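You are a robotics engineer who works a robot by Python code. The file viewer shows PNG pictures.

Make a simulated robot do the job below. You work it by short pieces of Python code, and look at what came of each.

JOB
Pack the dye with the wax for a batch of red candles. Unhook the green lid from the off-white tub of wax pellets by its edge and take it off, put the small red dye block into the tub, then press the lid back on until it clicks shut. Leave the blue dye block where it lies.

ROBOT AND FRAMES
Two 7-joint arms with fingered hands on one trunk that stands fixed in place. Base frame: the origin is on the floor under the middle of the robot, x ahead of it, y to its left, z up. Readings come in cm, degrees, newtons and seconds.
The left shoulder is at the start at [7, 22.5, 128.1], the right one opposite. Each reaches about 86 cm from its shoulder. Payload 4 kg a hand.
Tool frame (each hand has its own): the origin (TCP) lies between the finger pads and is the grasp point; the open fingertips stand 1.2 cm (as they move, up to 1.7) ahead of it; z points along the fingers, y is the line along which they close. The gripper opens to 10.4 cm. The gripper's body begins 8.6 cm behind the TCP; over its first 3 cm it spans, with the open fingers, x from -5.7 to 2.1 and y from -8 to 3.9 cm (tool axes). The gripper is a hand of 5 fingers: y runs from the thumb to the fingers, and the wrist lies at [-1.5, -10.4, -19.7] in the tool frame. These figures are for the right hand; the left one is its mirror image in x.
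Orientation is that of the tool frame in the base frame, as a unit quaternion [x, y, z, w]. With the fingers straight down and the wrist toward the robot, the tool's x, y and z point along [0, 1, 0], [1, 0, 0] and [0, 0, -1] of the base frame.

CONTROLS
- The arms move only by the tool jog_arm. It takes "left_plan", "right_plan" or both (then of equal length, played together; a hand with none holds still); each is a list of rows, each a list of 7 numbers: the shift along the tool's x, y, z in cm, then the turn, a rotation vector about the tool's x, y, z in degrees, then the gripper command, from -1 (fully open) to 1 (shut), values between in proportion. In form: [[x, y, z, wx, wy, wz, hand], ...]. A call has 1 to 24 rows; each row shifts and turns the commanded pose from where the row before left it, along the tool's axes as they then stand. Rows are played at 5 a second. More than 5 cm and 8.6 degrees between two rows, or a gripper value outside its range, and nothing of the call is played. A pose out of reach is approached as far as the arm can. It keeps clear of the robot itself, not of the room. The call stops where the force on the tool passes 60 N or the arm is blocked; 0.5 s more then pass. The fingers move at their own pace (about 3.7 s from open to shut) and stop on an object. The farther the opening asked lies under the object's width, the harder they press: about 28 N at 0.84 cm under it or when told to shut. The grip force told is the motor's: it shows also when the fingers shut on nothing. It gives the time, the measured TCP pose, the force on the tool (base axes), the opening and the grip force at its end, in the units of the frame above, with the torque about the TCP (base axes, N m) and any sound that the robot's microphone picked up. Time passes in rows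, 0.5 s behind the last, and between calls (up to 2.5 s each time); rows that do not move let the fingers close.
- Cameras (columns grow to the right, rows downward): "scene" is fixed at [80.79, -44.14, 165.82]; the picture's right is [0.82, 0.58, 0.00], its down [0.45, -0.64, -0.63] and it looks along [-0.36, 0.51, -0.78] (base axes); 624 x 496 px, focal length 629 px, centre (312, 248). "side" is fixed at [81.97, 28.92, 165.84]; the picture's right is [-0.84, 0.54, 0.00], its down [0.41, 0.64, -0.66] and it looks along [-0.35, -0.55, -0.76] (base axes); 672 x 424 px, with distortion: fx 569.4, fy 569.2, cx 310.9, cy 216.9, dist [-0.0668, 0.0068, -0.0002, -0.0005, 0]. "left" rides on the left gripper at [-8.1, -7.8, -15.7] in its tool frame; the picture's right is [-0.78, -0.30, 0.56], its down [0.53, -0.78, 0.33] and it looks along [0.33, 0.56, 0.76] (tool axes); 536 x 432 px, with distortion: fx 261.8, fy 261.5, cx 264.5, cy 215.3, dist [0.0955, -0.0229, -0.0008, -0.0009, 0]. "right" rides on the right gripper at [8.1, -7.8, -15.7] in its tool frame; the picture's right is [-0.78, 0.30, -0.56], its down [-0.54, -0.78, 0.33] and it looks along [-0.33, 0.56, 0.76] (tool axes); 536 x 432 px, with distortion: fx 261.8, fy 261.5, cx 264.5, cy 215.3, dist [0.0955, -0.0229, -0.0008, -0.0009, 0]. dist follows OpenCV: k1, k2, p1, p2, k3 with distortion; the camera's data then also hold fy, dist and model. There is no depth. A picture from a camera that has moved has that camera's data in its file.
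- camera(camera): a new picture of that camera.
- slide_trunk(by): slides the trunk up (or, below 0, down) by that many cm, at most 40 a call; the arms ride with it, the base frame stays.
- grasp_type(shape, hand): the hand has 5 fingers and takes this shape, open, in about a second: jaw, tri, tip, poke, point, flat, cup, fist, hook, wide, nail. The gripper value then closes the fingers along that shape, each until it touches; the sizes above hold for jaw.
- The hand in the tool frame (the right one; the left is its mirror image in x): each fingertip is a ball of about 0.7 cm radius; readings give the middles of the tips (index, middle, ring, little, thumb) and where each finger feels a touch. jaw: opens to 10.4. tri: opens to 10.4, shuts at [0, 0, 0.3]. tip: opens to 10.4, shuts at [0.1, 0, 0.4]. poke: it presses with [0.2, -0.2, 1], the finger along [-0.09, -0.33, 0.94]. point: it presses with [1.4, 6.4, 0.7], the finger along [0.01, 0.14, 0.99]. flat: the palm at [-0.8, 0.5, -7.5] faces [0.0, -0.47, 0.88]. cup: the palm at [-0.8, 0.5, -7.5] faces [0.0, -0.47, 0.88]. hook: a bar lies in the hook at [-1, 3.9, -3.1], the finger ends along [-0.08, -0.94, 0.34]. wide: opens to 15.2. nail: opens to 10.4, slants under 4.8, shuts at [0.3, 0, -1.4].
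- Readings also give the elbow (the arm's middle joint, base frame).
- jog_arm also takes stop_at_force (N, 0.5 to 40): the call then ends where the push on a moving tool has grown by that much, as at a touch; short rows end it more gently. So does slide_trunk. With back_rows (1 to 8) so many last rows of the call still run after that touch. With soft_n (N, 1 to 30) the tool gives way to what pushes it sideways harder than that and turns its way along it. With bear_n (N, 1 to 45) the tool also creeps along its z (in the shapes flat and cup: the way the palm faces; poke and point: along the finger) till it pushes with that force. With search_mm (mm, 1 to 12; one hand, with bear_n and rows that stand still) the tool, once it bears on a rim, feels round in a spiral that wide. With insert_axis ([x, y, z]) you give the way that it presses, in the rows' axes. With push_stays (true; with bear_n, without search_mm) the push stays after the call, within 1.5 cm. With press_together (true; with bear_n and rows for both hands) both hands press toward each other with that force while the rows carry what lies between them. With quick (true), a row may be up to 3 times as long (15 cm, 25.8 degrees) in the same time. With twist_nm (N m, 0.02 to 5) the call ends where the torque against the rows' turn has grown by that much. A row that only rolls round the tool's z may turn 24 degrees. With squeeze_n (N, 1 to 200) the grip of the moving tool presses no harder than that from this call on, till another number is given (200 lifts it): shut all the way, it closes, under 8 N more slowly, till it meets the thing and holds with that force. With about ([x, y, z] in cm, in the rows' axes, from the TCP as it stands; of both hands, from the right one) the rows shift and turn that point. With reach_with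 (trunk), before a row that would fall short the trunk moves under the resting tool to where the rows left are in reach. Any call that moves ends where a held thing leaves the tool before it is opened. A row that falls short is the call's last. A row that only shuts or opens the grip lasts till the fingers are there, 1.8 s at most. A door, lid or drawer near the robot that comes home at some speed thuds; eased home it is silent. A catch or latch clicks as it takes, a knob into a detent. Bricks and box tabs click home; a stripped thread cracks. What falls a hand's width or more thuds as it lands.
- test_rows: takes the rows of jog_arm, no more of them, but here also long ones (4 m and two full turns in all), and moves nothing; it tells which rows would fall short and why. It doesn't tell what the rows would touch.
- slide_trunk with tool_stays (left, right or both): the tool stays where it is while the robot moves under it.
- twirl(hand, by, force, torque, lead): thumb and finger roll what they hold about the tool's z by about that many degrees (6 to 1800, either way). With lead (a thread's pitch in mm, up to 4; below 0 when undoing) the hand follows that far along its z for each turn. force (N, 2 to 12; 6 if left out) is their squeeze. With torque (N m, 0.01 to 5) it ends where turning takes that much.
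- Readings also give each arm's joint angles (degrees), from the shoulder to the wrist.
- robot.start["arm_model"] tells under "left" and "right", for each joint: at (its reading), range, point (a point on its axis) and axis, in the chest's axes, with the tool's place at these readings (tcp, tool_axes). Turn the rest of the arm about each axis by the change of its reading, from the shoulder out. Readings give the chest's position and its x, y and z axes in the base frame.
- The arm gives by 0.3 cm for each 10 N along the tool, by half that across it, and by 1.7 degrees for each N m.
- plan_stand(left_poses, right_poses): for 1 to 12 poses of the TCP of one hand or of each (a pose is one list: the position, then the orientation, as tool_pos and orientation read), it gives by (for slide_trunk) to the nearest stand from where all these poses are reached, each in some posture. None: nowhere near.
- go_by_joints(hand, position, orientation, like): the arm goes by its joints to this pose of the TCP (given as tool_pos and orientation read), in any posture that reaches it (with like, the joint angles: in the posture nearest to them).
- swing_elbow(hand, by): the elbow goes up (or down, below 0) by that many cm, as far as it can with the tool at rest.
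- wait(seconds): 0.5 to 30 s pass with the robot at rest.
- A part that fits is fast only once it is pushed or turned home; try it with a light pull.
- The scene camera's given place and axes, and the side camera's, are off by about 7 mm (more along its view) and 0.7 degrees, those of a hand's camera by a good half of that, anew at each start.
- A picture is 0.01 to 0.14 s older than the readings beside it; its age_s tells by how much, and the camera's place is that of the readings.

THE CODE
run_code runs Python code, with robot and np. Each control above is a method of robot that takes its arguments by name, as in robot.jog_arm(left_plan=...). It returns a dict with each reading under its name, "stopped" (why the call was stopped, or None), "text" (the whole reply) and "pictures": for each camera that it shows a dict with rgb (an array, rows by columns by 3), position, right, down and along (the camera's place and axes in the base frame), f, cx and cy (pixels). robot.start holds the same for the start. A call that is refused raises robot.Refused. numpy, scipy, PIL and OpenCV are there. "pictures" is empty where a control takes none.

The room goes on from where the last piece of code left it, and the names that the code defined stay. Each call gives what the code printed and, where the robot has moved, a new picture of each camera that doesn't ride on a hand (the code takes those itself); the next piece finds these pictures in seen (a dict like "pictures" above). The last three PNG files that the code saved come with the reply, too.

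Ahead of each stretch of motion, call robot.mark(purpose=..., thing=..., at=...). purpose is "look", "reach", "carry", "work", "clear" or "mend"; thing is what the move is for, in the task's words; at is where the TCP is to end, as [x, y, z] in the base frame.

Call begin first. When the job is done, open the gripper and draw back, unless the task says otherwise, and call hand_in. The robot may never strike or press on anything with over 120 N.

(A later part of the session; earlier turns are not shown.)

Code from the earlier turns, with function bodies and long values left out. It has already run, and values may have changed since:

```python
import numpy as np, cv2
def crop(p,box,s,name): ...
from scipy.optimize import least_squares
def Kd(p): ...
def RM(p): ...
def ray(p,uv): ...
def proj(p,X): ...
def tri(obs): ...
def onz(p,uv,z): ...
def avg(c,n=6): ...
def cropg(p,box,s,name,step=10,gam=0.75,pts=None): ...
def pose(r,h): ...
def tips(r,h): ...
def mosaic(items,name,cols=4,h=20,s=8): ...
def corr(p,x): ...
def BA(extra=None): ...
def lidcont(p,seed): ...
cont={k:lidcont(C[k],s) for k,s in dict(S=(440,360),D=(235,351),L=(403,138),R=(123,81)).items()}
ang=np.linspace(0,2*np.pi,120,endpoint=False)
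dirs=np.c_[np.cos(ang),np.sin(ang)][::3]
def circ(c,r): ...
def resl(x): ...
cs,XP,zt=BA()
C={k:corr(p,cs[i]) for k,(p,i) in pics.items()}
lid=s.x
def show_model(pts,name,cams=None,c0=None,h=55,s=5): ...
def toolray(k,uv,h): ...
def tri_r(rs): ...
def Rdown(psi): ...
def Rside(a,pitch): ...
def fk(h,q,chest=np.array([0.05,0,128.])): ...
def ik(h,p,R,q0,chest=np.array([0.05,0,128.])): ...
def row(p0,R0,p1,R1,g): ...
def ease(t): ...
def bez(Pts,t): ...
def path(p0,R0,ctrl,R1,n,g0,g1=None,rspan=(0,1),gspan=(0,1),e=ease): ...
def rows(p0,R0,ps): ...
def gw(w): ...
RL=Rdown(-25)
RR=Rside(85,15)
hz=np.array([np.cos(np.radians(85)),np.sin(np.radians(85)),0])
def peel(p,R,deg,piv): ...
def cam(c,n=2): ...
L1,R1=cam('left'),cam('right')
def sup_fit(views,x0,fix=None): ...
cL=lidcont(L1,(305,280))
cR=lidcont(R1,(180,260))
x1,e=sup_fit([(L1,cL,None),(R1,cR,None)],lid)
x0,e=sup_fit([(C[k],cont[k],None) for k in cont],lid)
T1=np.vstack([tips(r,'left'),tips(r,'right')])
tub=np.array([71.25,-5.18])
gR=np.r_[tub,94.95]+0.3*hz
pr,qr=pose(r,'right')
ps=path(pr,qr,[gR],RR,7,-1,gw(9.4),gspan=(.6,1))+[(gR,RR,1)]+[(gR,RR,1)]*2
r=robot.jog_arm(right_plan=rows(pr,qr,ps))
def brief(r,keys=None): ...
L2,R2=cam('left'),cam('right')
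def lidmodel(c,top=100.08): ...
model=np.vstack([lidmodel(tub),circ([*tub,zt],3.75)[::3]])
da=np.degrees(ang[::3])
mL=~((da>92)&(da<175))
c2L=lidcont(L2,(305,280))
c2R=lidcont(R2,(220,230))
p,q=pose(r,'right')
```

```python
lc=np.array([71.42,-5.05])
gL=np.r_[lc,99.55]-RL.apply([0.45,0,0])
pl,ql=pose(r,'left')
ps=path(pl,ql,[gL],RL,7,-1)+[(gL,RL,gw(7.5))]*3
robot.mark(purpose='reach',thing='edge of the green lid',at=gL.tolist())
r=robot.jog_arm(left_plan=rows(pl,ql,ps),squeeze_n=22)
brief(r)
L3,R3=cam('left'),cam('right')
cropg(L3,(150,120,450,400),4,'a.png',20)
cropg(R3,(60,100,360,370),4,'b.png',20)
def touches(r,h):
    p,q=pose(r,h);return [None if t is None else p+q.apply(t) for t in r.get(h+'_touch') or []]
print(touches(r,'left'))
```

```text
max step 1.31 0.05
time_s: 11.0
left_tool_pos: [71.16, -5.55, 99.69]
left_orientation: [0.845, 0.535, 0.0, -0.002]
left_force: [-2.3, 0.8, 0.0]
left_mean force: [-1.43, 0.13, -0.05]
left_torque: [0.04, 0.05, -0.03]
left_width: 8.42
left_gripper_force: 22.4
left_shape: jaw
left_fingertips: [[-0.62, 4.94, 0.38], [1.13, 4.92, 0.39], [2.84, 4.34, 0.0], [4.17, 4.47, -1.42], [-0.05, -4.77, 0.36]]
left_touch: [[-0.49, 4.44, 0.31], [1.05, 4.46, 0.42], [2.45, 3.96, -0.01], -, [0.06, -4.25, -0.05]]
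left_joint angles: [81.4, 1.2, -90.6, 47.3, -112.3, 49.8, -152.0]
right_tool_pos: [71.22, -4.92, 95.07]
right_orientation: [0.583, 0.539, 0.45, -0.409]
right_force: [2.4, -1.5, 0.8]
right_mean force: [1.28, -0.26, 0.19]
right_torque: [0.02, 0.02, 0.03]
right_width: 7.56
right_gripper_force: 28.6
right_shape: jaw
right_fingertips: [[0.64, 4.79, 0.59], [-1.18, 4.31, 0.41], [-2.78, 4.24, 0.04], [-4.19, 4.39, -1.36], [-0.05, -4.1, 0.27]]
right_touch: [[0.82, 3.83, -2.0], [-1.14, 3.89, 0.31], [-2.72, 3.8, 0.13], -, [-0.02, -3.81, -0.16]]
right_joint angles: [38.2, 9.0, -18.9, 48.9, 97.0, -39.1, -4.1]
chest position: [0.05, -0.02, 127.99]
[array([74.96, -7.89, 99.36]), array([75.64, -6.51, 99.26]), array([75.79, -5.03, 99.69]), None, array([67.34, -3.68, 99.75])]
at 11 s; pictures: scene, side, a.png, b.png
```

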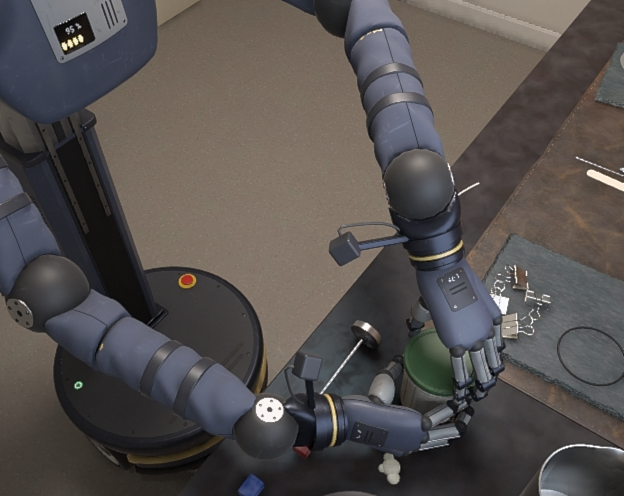

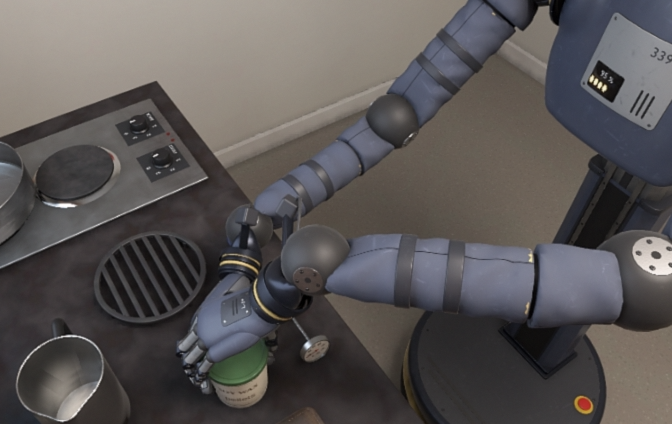

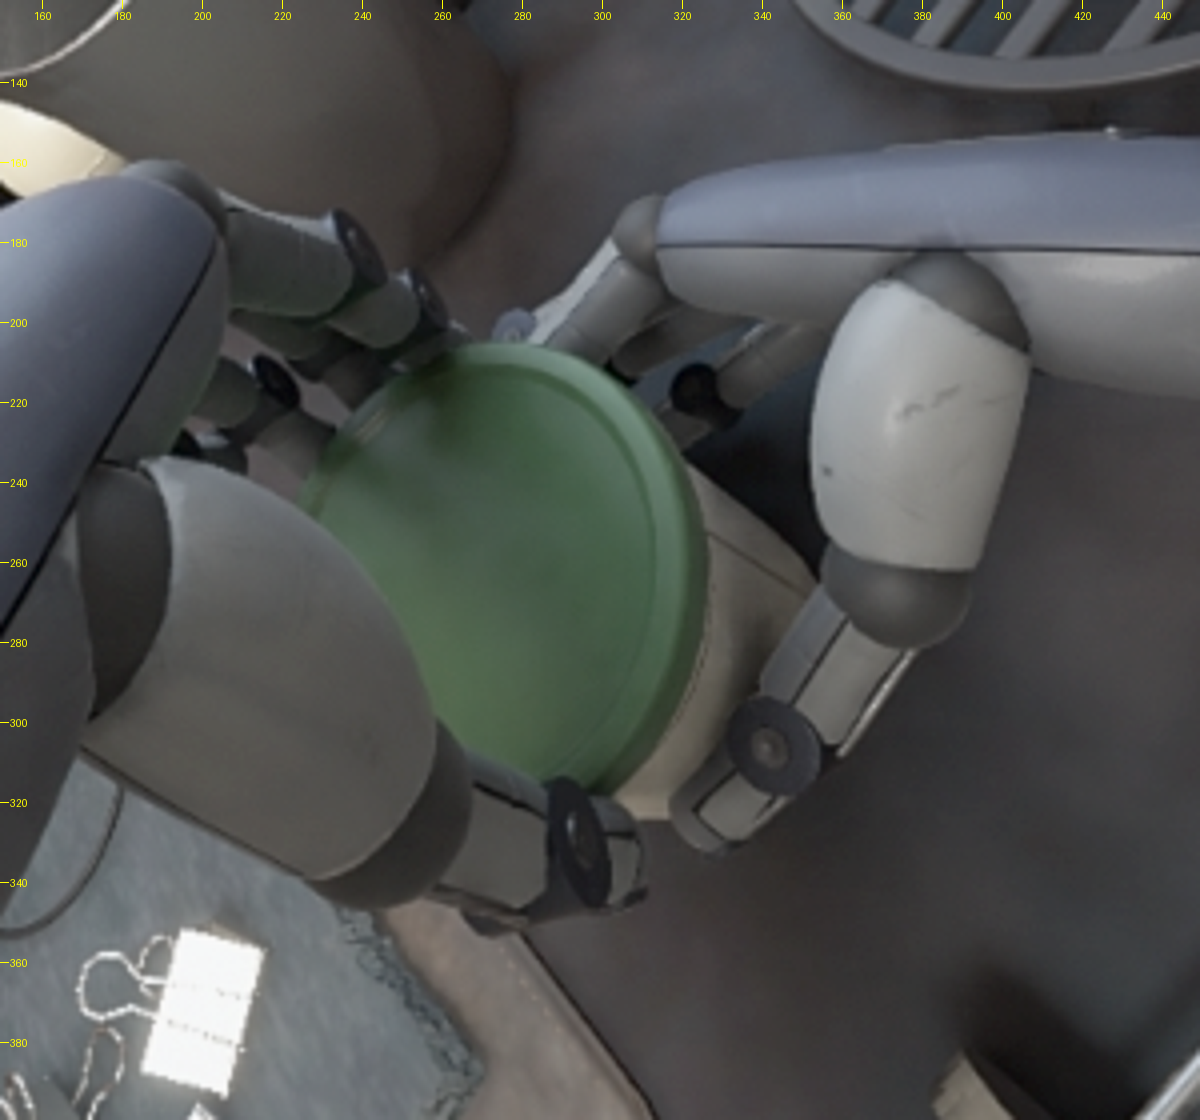

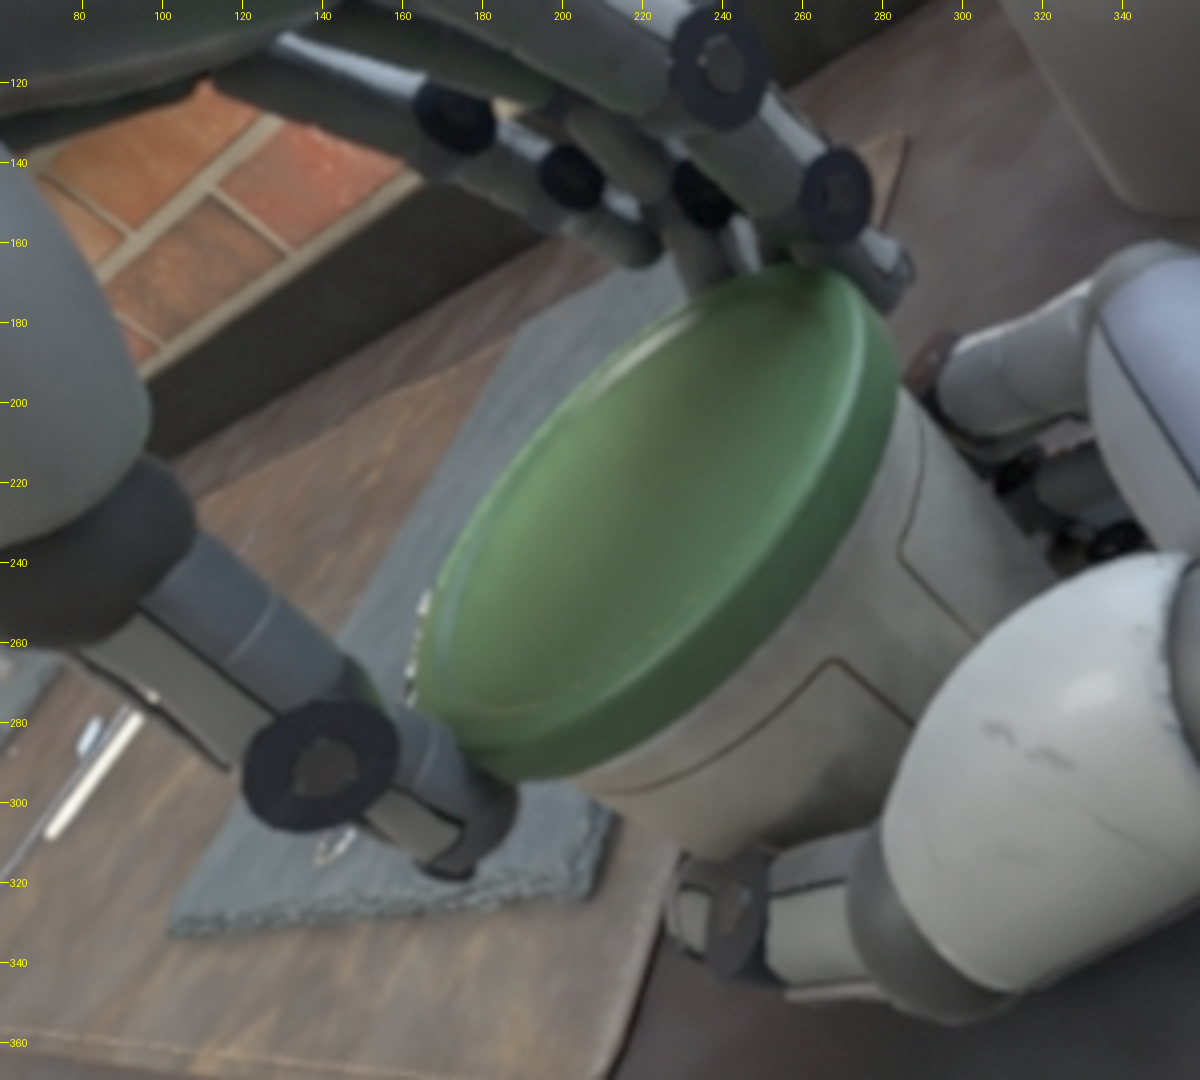

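```python
r_closed=r
pL0,qL0=pose(r,'left');pR0,qR0=pose(r,'right')
GL=gw(7.5)
piv=pL0+qL0.apply([0.45,-4.4,0])
ps=[(*peel(pL0,qL0,d,piv),GL) for d in np.arange(1,10)*1.0]
robot.mark(purpose='work',thing='unhook the green lid by its edge',at=ps[-1][0].tolist())
r=robot.jog_arm(left_plan=rows(pL0,qL0,ps),stop_at_force=30)
cmdL=ps[-1][:2]
brief(r)
L4,R4=cam('left'),cam('right')
cropg(L4,(150,120,450,400),4,'a.png',20)
cropg(R4,(60,100,360,370),4,'b.png',20)
```

```text
max step 0.08 1.0
time_s: 13.3
left_tool_pos: [70.98, -5.37, 100.5]
left_orientation: [0.841, 0.535, 0.042, 0.067]
left_force: [0.5, -0.4, -0.3]
left_torque: [0.01, 0.02, -0.01]
left_width: 8.32
left_gripper_force: 21.8
left_shape: jaw
left_fingertips: [[-0.63, 4.84, 0.35], [1.13, 4.92, 0.39], [2.84, 4.34, 0.0], [4.17, 4.47, -1.42], [-0.01, -4.81, 0.27]]
left_touch: [[-0.56, 4.38, 0.28], [0.93, 4.44, 0.4], [2.38, 4.07, -0.01], -, [-0.01, -4.42, 0.06]]
left_joint angles: [80.8, 7.9, -92.9, 60.4, -125.6, 43.2, -137.3]
right_tool_pos: [71.32, -4.8, 94.87]
right_orientation: [0.583, 0.539, 0.45, -0.409]
right_force: [0.6, 0.5, 0.6]
right_torque: [-0.01, -0.04, -0.02]
right_width: 6.6
right_gripper_force: 27.8
right_shape: jaw
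right_fingertips: [[0.64, 4.42, 0.56], [-1.15, 4.38, 0.41], [-2.74, 4.29, -0.02], [-4.29, 4.08, -1.16], [0.18, -4.01, 0.26]]
right_touch: [[0.53, 4.21, -0.53], [-1.11, 3.98, 0.23], [-2.69, 3.88, 0.02], -, [0.07, -3.57, -0.19]]
right_joint angles: [38.1, 9.0, -19.0, 49.1, 96.8, -38.9, -4.0]
chest position: [0.06, 0.0, 127.99]
heard: pop
at 15 s; pictures: scene, side, a.png, b.png
```

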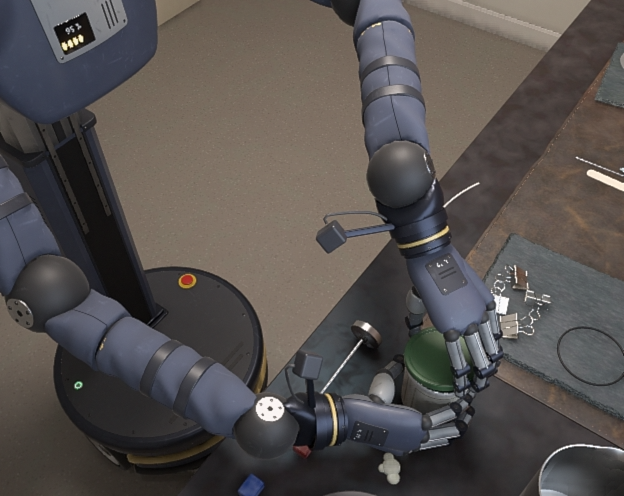

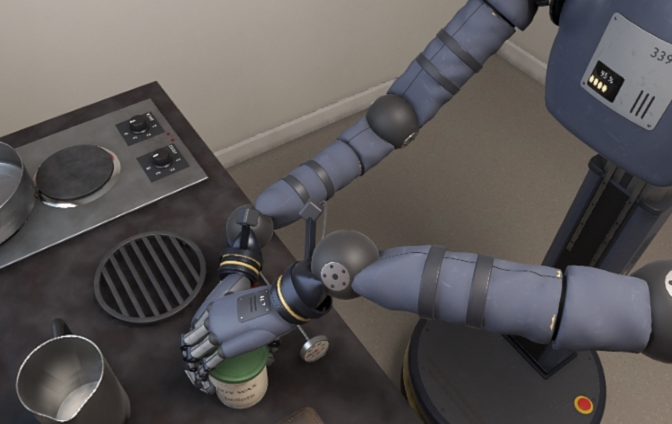

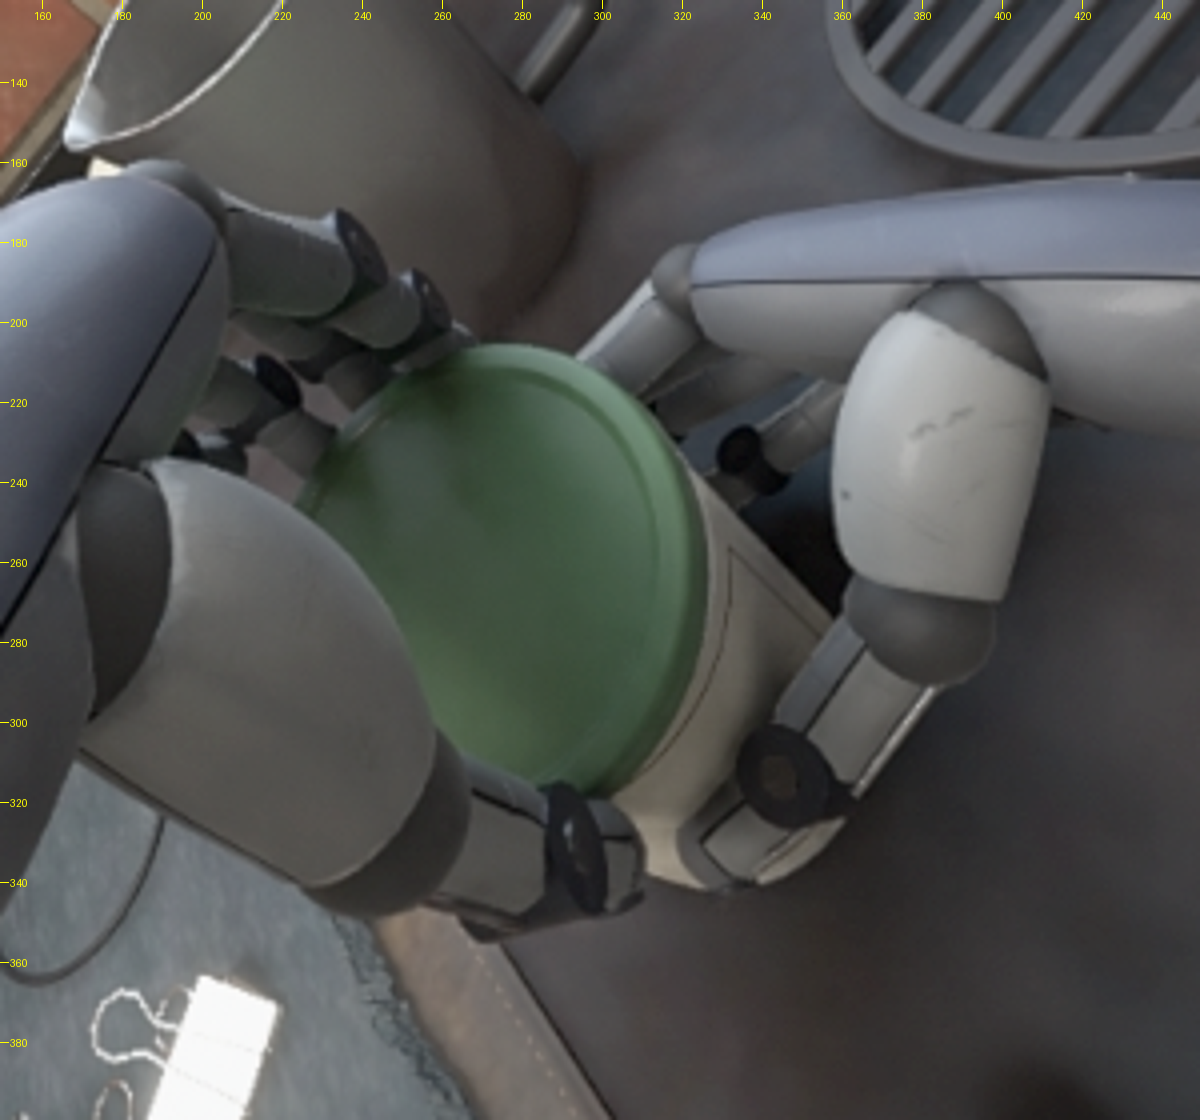

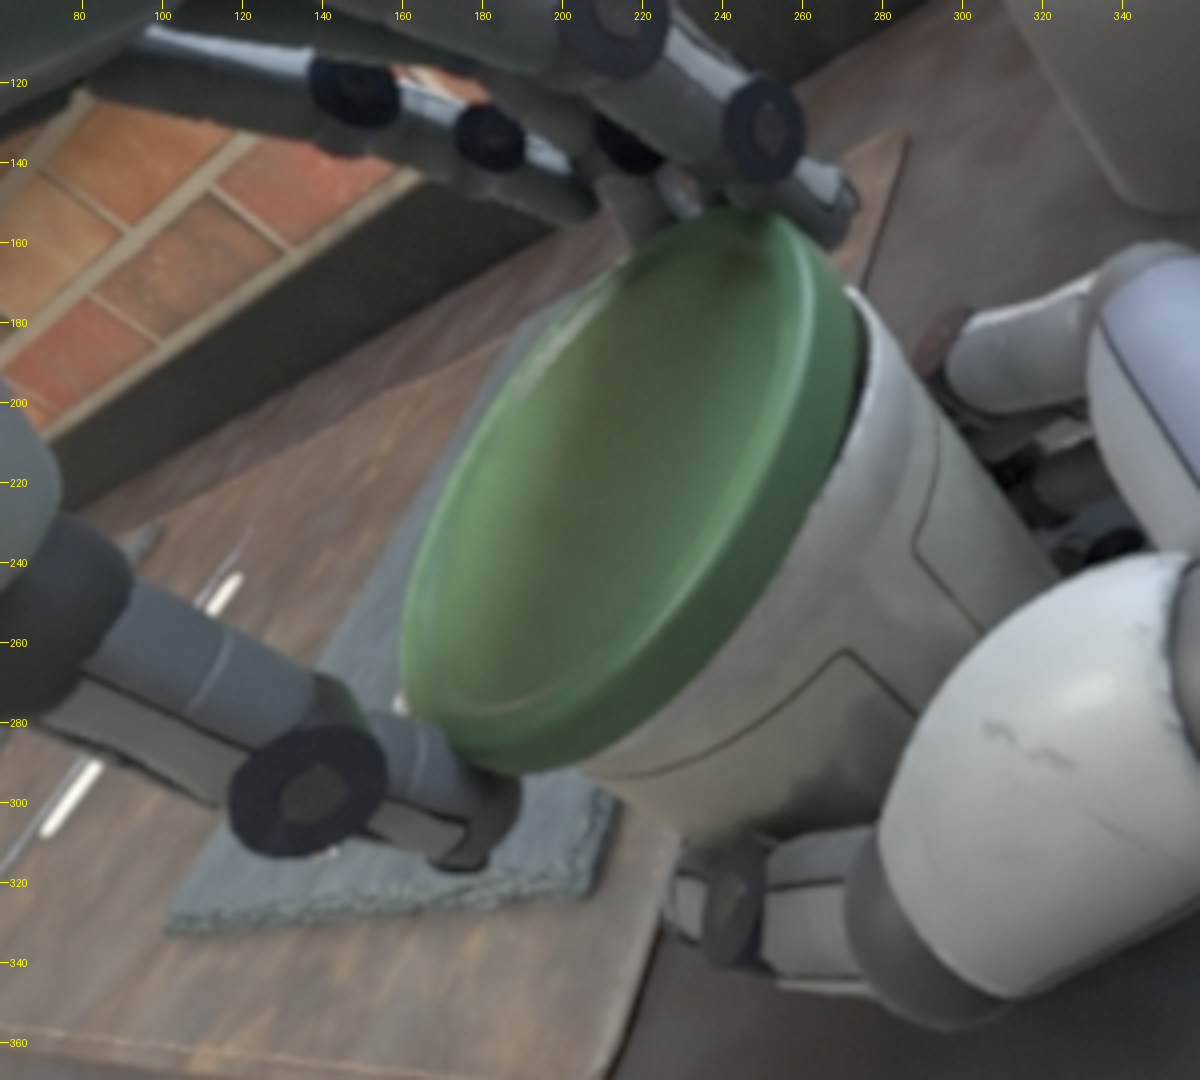

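```python
p0,q0=cmdL
waitL=np.array([68.5,10.5,107.5]);RW=Rdown(-20)
up=p0+q0.apply([0,0,-7.5])
psL=path(p0,q0,[up,up+[0,1,0],waitL],RW,16,GL,rspan=(.25,1))
rl=rows(p0,q0,psL)
rr=[[0,0,0,0,0,0,g] for g in [1]*5+[gw(7.2),gw(7.8),gw(8.4),gw(9),gw(9.6),-1]+[-1]*5]
print([p[0] for p in psL[:6]])
robot.mark(purpose='carry',thing='green lid, off the tub and held aside',at=waitL.tolist())
r=robot.jog_arm(left_plan=rl,right_plan=rr)
brief(r)
L5,R5=cam('left'),cam('right')
cropg(L5,(0,0,536,432),2,'a.png',50)
cropg(R5,(60,100,360,370),4,'b.png',20)
S5,D5=cam('scene'),cam('side')
show_model(np.vstack([circ([*lc,99.9],4.2)[::4],circ([*lc,zt],3.75)[::4]]),'c.png',[S5,D5])
```

```text
max step 2.24 1.27
[array([ 71.08,  -5.51, 100.63]), array([ 70.98,  -5.46, 101.29]), array([ 70.85,  -5.37, 102.25]), array([ 70.69,  -5.22, 103.34]), array([ 70.52,  -4.95, 104.43]), array([ 70.35,  -4.51, 105.41])]
time_s: 19.1
left_tool_pos: [68.4, 10.7, 107.38]
left_orientation: [0.819, 0.574, 0.0, 0.004]
left_force: [-0.5, -1.0, 0.3]
left_torque: [0.03, -0.02, -0.01]
left_width: 8.32
left_gripper_force: 21.7
left_shape: jaw
left_fingertips: [[-0.58, 4.73, 0.34], [1.13, 4.92, 0.39], [2.84, 4.34, 0.0], [4.17, 4.47, -1.42], [-0.01, -4.81, 0.27]]
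left_touch: [[-0.36, 4.46, 0.29], [1.13, 4.4, 0.47], [2.53, 4.02, 0.03], -, [0.02, -4.38, 0.02]]
left_joint angles: [88.8, 29.9, -89.8, 77.5, -110.5, 56.7, -146.3]
right_tool_pos: [71.31, -4.8, 94.89]
right_orientation: [0.583, 0.539, 0.449, -0.409]
right_force: [0.7, 0.5, 1.0]
right_torque: [-0.04, 0.05, -0.06]
right_width: 10.14
right_gripper_force: 0.0
right_shape: jaw
right_fingertips: [[0.58, 5.93, 0.19], [-1.14, 5.88, 0.39], [-2.85, 5.94, 0.02], [-4.33, 5.59, -1.81], [-0.01, -5.96, 0.22]]
right_joint angles: [38.1, 9.0, -19.0, 49.1, 96.9, -39.0, -4.1]
chest position: [0.05, 0.02, 127.99]
at 19 s; pictures: scene, side, a.png, b.png, c.png
```

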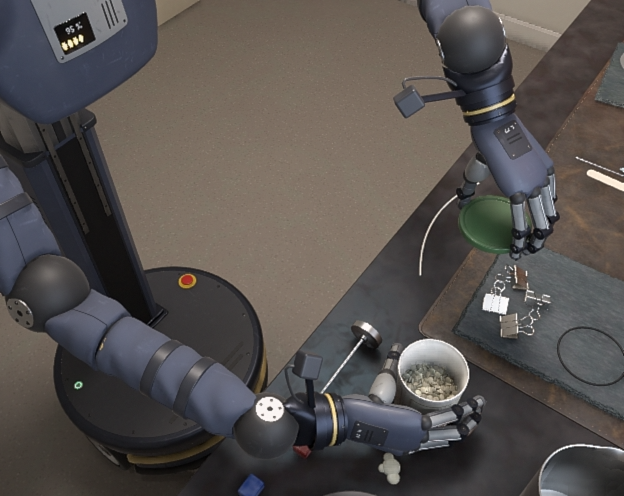

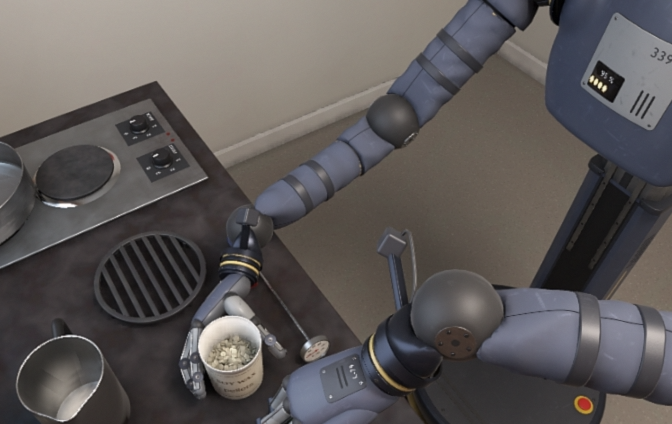

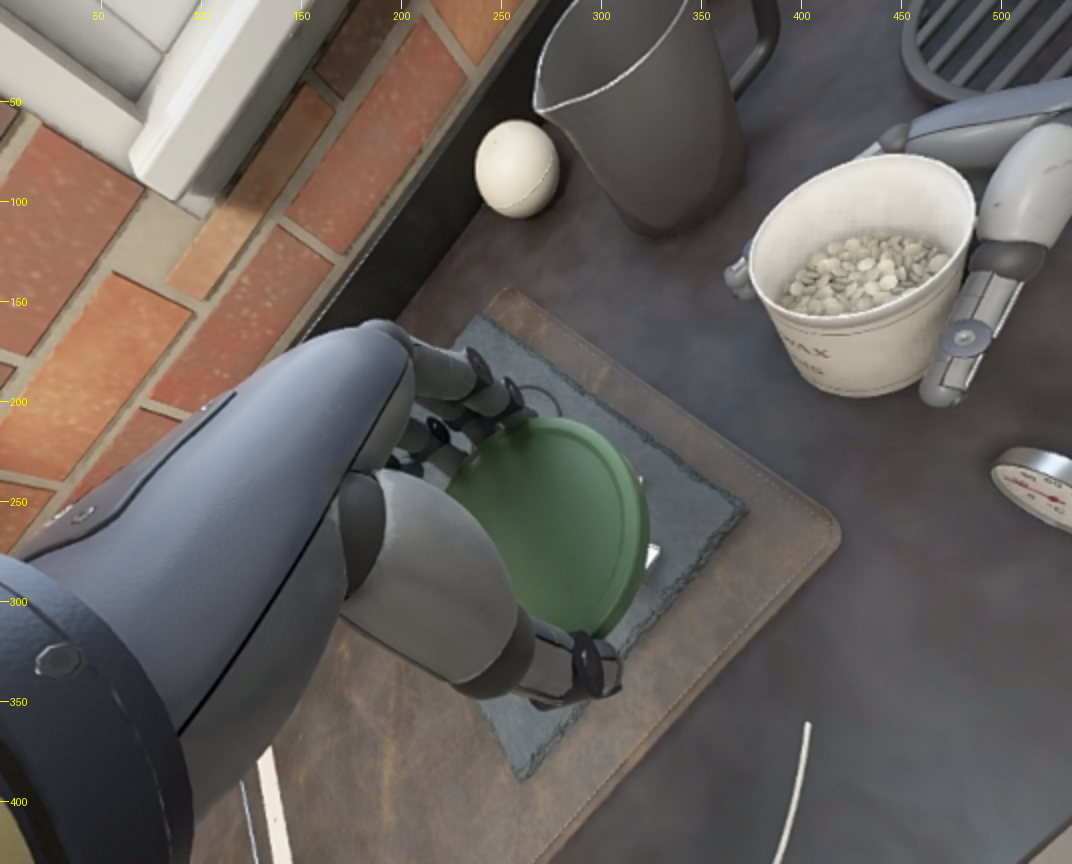

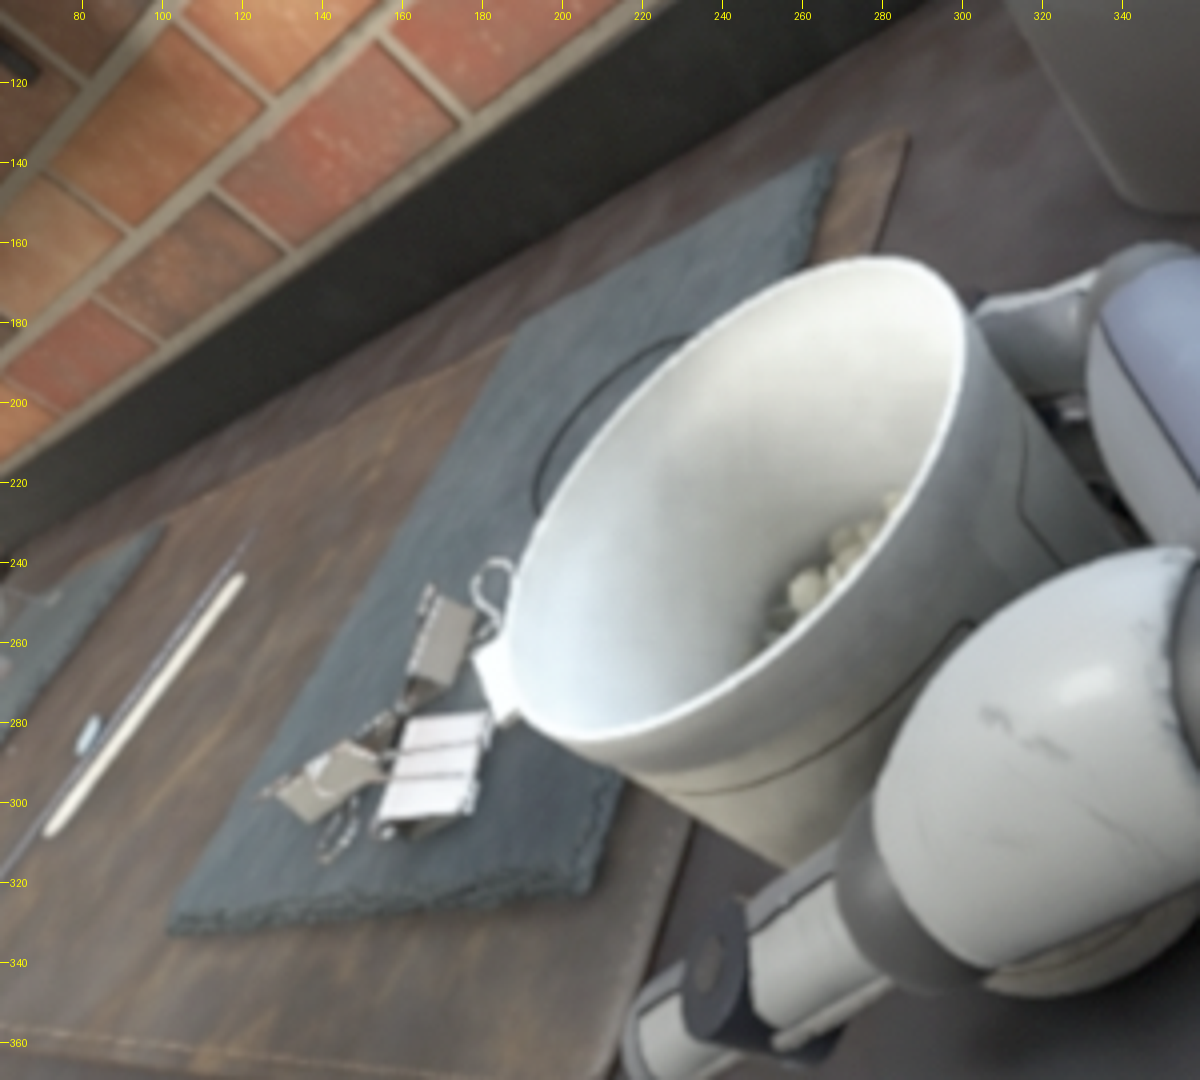

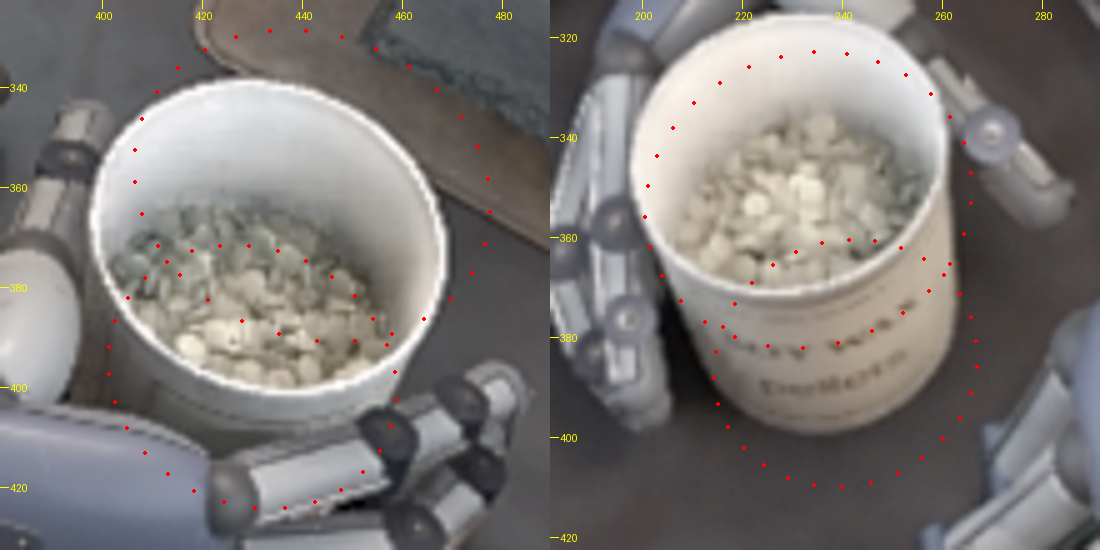

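```python
from scipy.ndimage import map_coordinates, gaussian_filter
def edge_pts(p,c,rad,srch=5,sign=-1,n=60,amask=None):
    g=gaussian_filter(p['rgb'].astype(float).mean(2),.6)
    pp=proj(p,circ(c,rad));cen=pp.mean(0);out=[]
    for i in range(0,120,120//n):
        t=pp[(i+1)%120]-pp[i-1];nn=np.array([t[1],-t[0]]);nn/=np.linalg.norm(nn)
        if nn@(pp[i]-cen)<0: nn=-nn
        s=np.arange(-srch,srch+.01,.2);q=pp[i]+s[:,None]*nn
        v=map_coordinates(g,[q[:,1],q[:,0]],order=1);d=np.gradient(v)*sign*5
        j=np.argmax(d)
        if d[j]>10 and 0<j<len(s)-1:
            w=np.clip(d-d[j]*.6,0,None)*(abs(s-s[j])<1.5);out.append((q*w[:,None]).sum(0)/w.sum())
    return np.array(out)
def fit_circle(views,x0,fixr=None,srch=(5,2.5,2)):
    x=np.array(x0,float)
    for sr in srch:
        E=[(p,edge_pts(p,x[:3],x[3],sr)) for p in views]
        RY=[(p,np.array([ray(p,uv)[1] for uv in e])) for p,e in E]
        def res(x):
            rr=[]
            for p,v in RY:
                o=p['position'];t=(x[2]-o[2])/v[:,2];X=o+v*t[:,None]
                rr+=list((np.linalg.norm(X[:,:2]-x[:2],axis=1)-x[3]))
            if fixr is not None: rr.append((x[3]-fixr)*30)
            return np.array(rr)
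        s=least_squares(res,x,loss='soft_l1',f_scale=.04);x=s.x
    return x,np.median(abs(s.fun)).round(3)
x,e=fit_circle([S5,D5,L5],[71.5,-6.9,99.9,4.1]);print(x,e)
for nm,p in zip('SDLR',[S5,D5,L5,R5]): print(nm,fit_circle([p],x,x[3]))
rim=x
show_model(np.vstack([circ(x[:3],x[3])[::4],circ([*x[:2],zt],3.75)[::4],circ([*x[:2],94.5],3.7)[::4]]),'c.png',[S5,D5,L5,R5],h=75,s=4)
```

```text
[71.23 -6.71 99.64  4.17] 0.037
S (array([71.23, -6.78, 99.74,  4.17]), np.float64(0.013))
D (array([71.15, -6.78, 99.27,  4.17]), np.float64(0.018))
L (array([71.25, -6.75, 99.65,  4.17]), np.float64(0.013))
R (array([71.28, -6.87, 99.58,  4.17]), np.float64(0.032))
at 19 s; pictures: c.png
```

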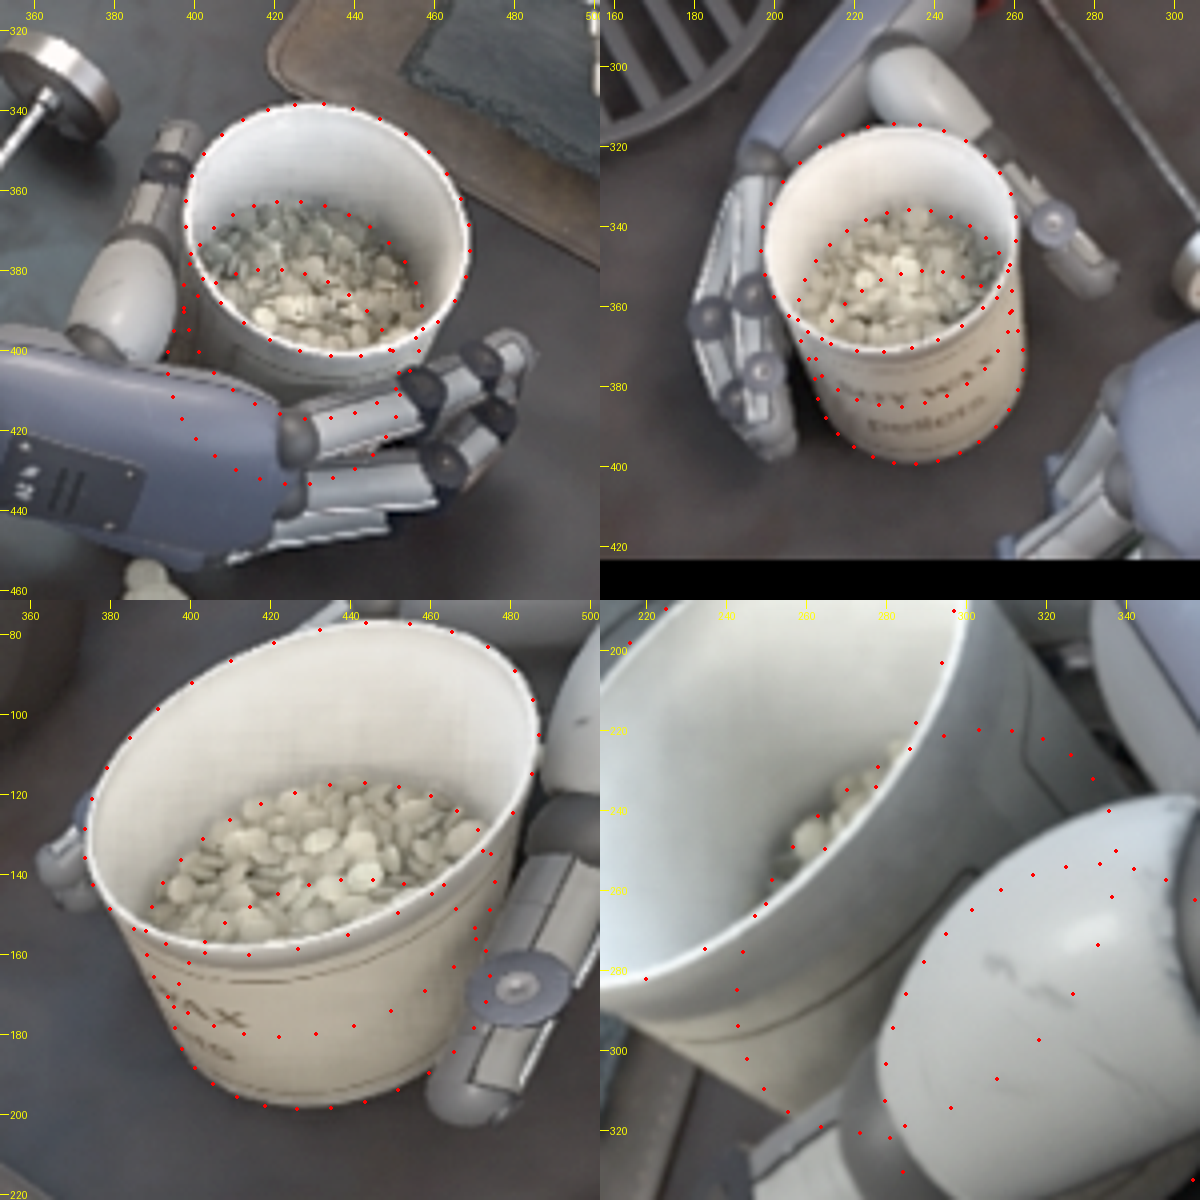

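```python
tub=rim[:2].copy()
pr,qr=pose(r,'right')
back=np.array([70.2,-15.5,99.0])
ps=path(pr,qr,[pr-RR.apply([0,0,6]),back],RR,7,-1)
robot.mark(purpose='clear',thing='tub of wax pellets',at=back.tolist())
r=robot.jog_arm(right_plan=rows(pr,qr,ps))
robot.mark(purpose='reach',thing='small red dye block',at=[61.9,-19.95,91.15])
r=robot.grasp_type(shape='tip',hand='right')
brief(r)
L6,R6,S6,D6=cam('left'),cam('right'),cam('scene'),cam('side')
print(fit_circle([S6,D6,L6],rim))
cropg(R6,(130,100,430,400),3,'a.png',20)
cropg(D6,(140,200,300,400),5,'b.png',20)
cropg(S6,(280,340,500,496),5,'c.png',20)
```

```text
max step 2.45 0.1
time_s: 21.9
left_tool_pos: [68.41, 10.68, 107.35]
left_orientation: [0.819, 0.574, 0.001, 0.004]
left_force: [0.3, -0.4, 0.7]
left_torque: [0.03, 0.01, -0.03]
left_width: 8.29
left_gripper_force: 21.9
left_shape: jaw
left_fingertips: [[-0.58, 4.73, 0.34], [1.13, 4.92, 0.39], [2.77, 4.36, 0.06], [4.17, 4.47, -1.42], [0.04, -4.78, 0.35]]
left_touch: [[-0.53, 4.32, 0.34], [1.14, 4.34, 0.41], [2.55, 4.0, -0.07], -, [-0.04, -4.46, 0.12]]
left_joint angles: [88.8, 29.9, -89.8, 77.4, -110.5, 56.7, -146.3]
right_tool_pos: [70.12, -15.59, 99.0]
right_orientation: [0.584, 0.536, 0.451, -0.411]
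right_force: [0.1, -0.3, -0.8]
right_torque: [0.0, 0.01, -0.04]
right_width: 9.7
right_gripper_force: 0.1
right_shape: tip
right_fingertips: [[0.09, 5.84, 0.23], [-0.92, -0.32, -4.55], [-2.6, -0.68, -5.17], [-3.71, -0.84, -5.62], [0.05, -6.05, 0.13]]
right_joint angles: [36.6, 21.4, -16.9, 57.1, 100.6, -46.5, 2.4]
chest position: [0.05, 0.0, 127.97]
(array([71.24, -6.72, 99.65,  4.18]), np.float64(0.032))
at 25 s; pictures: scene, side, a.png, b.png, c.png
```

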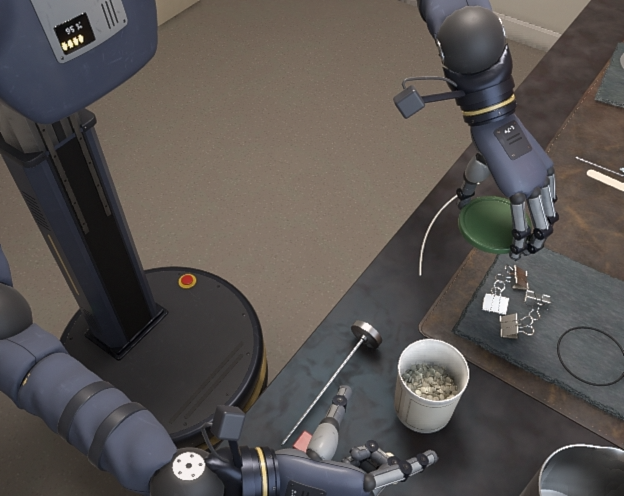

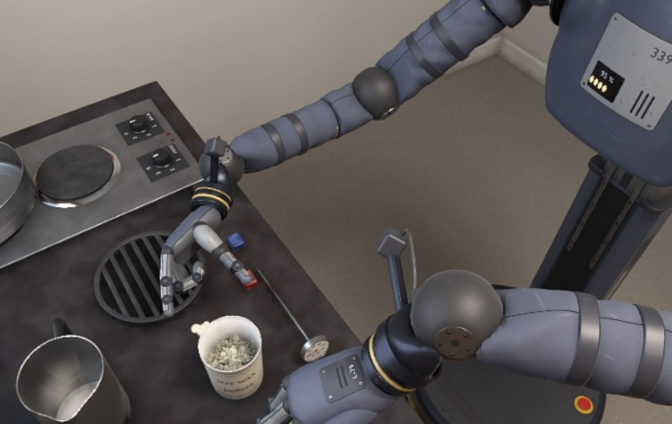

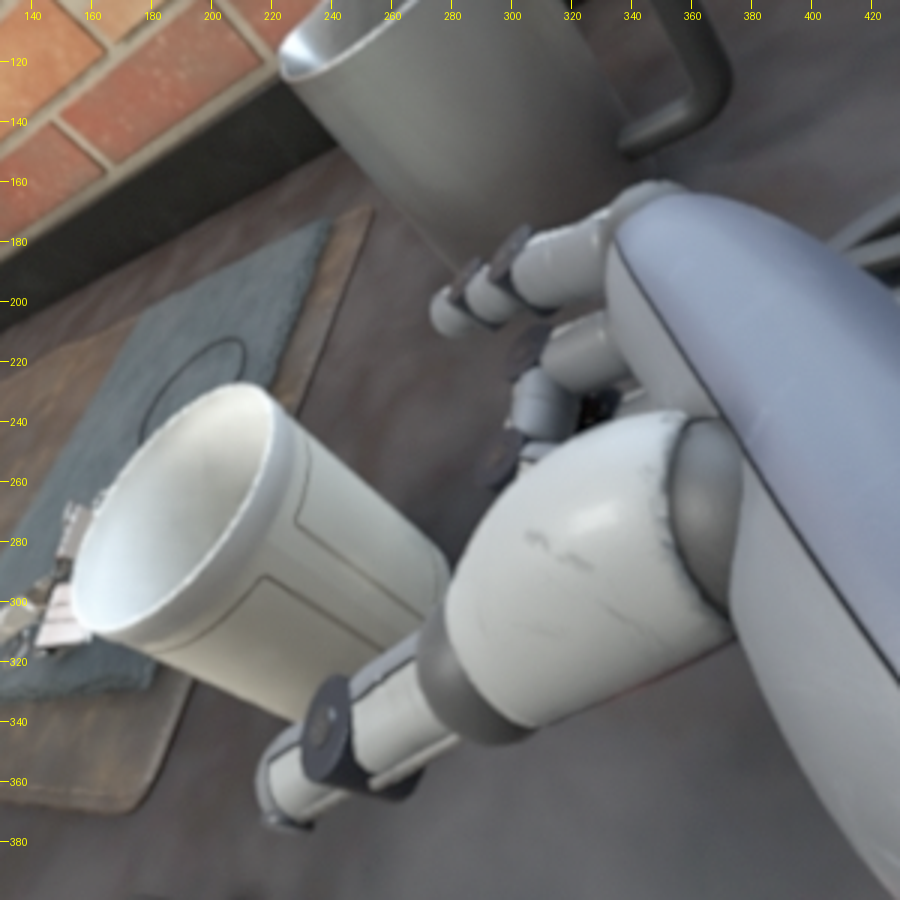

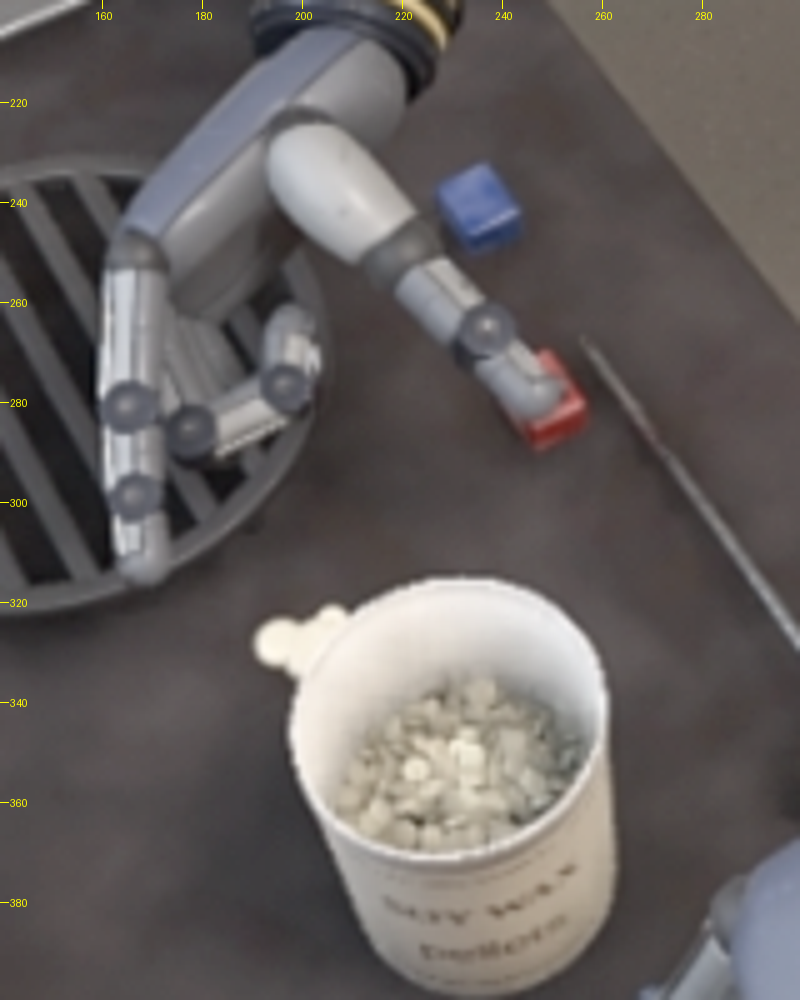

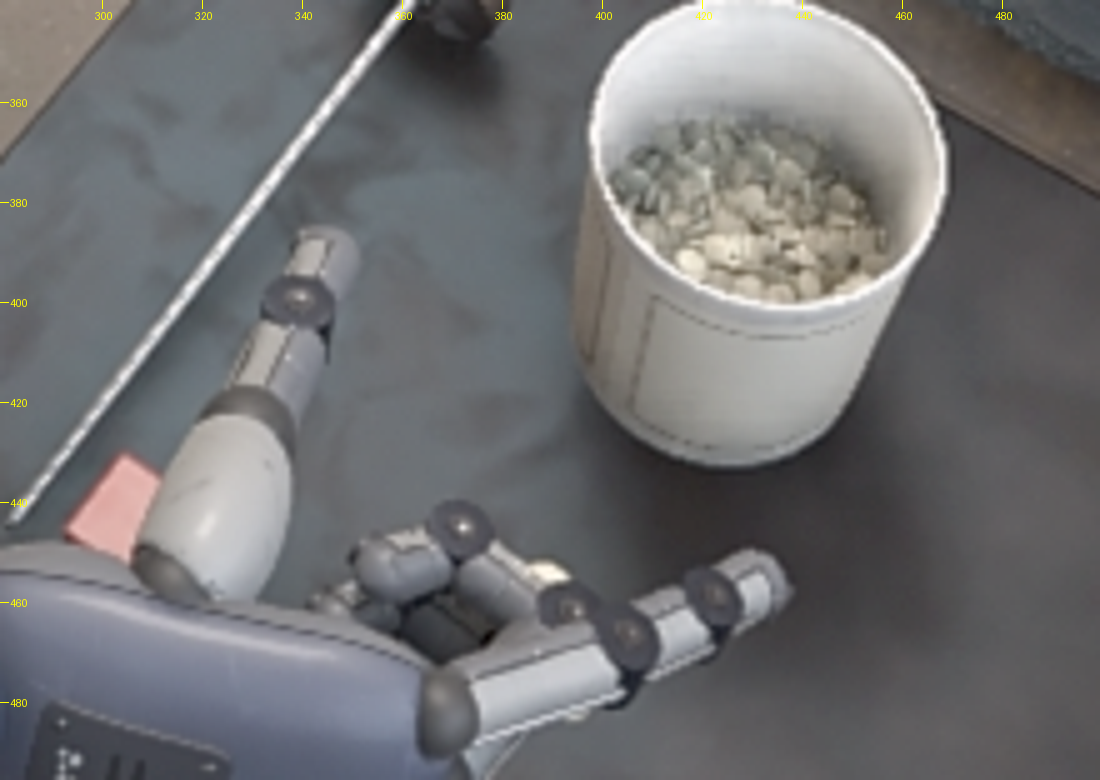

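```python
def trap(t,a=.22):
    t=float(t);v=1/(1-a)
    if t<a: return v*t*t/(2*a)
    if t>1-a: return 1-v*(1-t)**2/(2*a)
    return v*(t-a/2)
pr,qr=pose(r,'right')
RB=Rdown(90);preB=np.array([61.93,-19.95,94.3])
ps=path(pr,qr,[[65,-20.5,100.5],preB+[0,0,4],preB],RB,18,-1,gw(4.3),gspan=(0,.75),e=trap)
HP=np.array([[0,6.5,1],[0,-6.8,1],[-5.8,4.1,-3],[2.4,4.1,-3],[-5.8,4.5,-8],[2.4,4.5,-8],[-5.8,-1,-4]])
for p,R,g in ps[::2]:
    X=p+R.apply(HP);print(p,'tub clear',(np.linalg.norm(X[:,:2]-tub,axis=1)-4.2).min().round(1),'low',X[:,2].min().round(1))
rw=rows(pr,qr,ps)
t=robot.test_rows(right_plan=rw)['text'];print(t)
if t.startswith('every'):
    r=robot.jog_arm(right_plan=rw);brief(r)
    R7,S7,D7=cam('right'),cam('scene'),cam('side')
    blk=np.array([XP[k] for k in ['r1','r2','r3','r4','ttip']])
    pts=np.vstack([blk,tips(r,'right')[[0,4]]])
    cropg(R7,(200,160,400,360),5,'a.png',10,pts=proj(R7,pts))
    cropg(D7,(200,220,300,320),9,'b.png',10,pts=proj(D7,pts))
```

```text
[ 69.98 -15.72  99.04] tub clear 5.9 low 94.3
[ 68.92 -16.68  99.29] tub clear 5.6 low 95.1
[ 67.11 -18.06  99.47] tub clear 5.0 low 96.2
[ 65.46 -19.04  99.28] tub clear 4.5 low 96.8
[ 64.1  -19.61  98.71] tub clear 4.4 low 96.0
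[ 63.06 -19.89  97.81] tub clear 4.8 low 95.1
[ 62.35 -19.97  96.61] tub clear 5.7 low 94.3
[ 61.99 -19.96  95.23] tub clear 6.2 low 93.7
[ 61.93 -19.95  94.41] tub clear 5.3 low 93.3
max step 1.15 8.21
every row is in reach
right fingertips at the last pose, as now bent (base frame): [[61.8, -14.1, 94.2], [62.7, -20.2, 99.1], [64.4, -20.6, 99.9], [65.5, -20.7, 100.6], [61.8, -25.9, 94.2]]
time_s: 31.4
left_tool_pos: [68.42, 10.69, 107.34]
left_orientation: [0.819, 0.574, 0.001, 0.004]
left_force: [0.2, 0.1, -0.5]
left_torque: [0.01, 0.02, 0.01]
left_width: 8.37
left_gripper_force: 21.5
left_shape: jaw
left_fingertips: [[-0.58, 4.73, 0.34], [1.13, 4.92, 0.39], [2.84, 4.5, 0.01], [4.17, 4.47, -1.42], [0.04, -4.78, 0.35]]
left_touch: [[-0.51, 4.24, 0.33], [1.08, 4.39, 0.4], [2.52, 4.06, 0.03], -, [-0.03, -4.45, -0.04]]
left_joint angles: [88.8, 29.9, -89.8, 77.4, -110.5, 56.7, -146.3]
right_tool_pos: [61.83, -20.06, 94.4]
right_orientation: [0.002, 1.0, 0.0, -0.002]
right_force: [0.3, -0.5, -0.6]
right_torque: [0.01, 0.03, -0.04]
right_width: 4.25
right_gripper_force: 0.0
right_shape: tip
right_fingertips: [[0.08, 2.85, 0.36], [-0.9, -0.34, -4.71], [-2.44, -0.63, -5.55], [-3.61, -0.86, -6.15], [-0.01, -2.98, 0.35]]
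right_joint angles: [56.0, 26.2, -40.4, 55.0, 82.7, -87.0, -75.9]
chest position: [0.06, 0.0, 127.98]
at 31 s; pictures: scene, side, a.png, b.png
```

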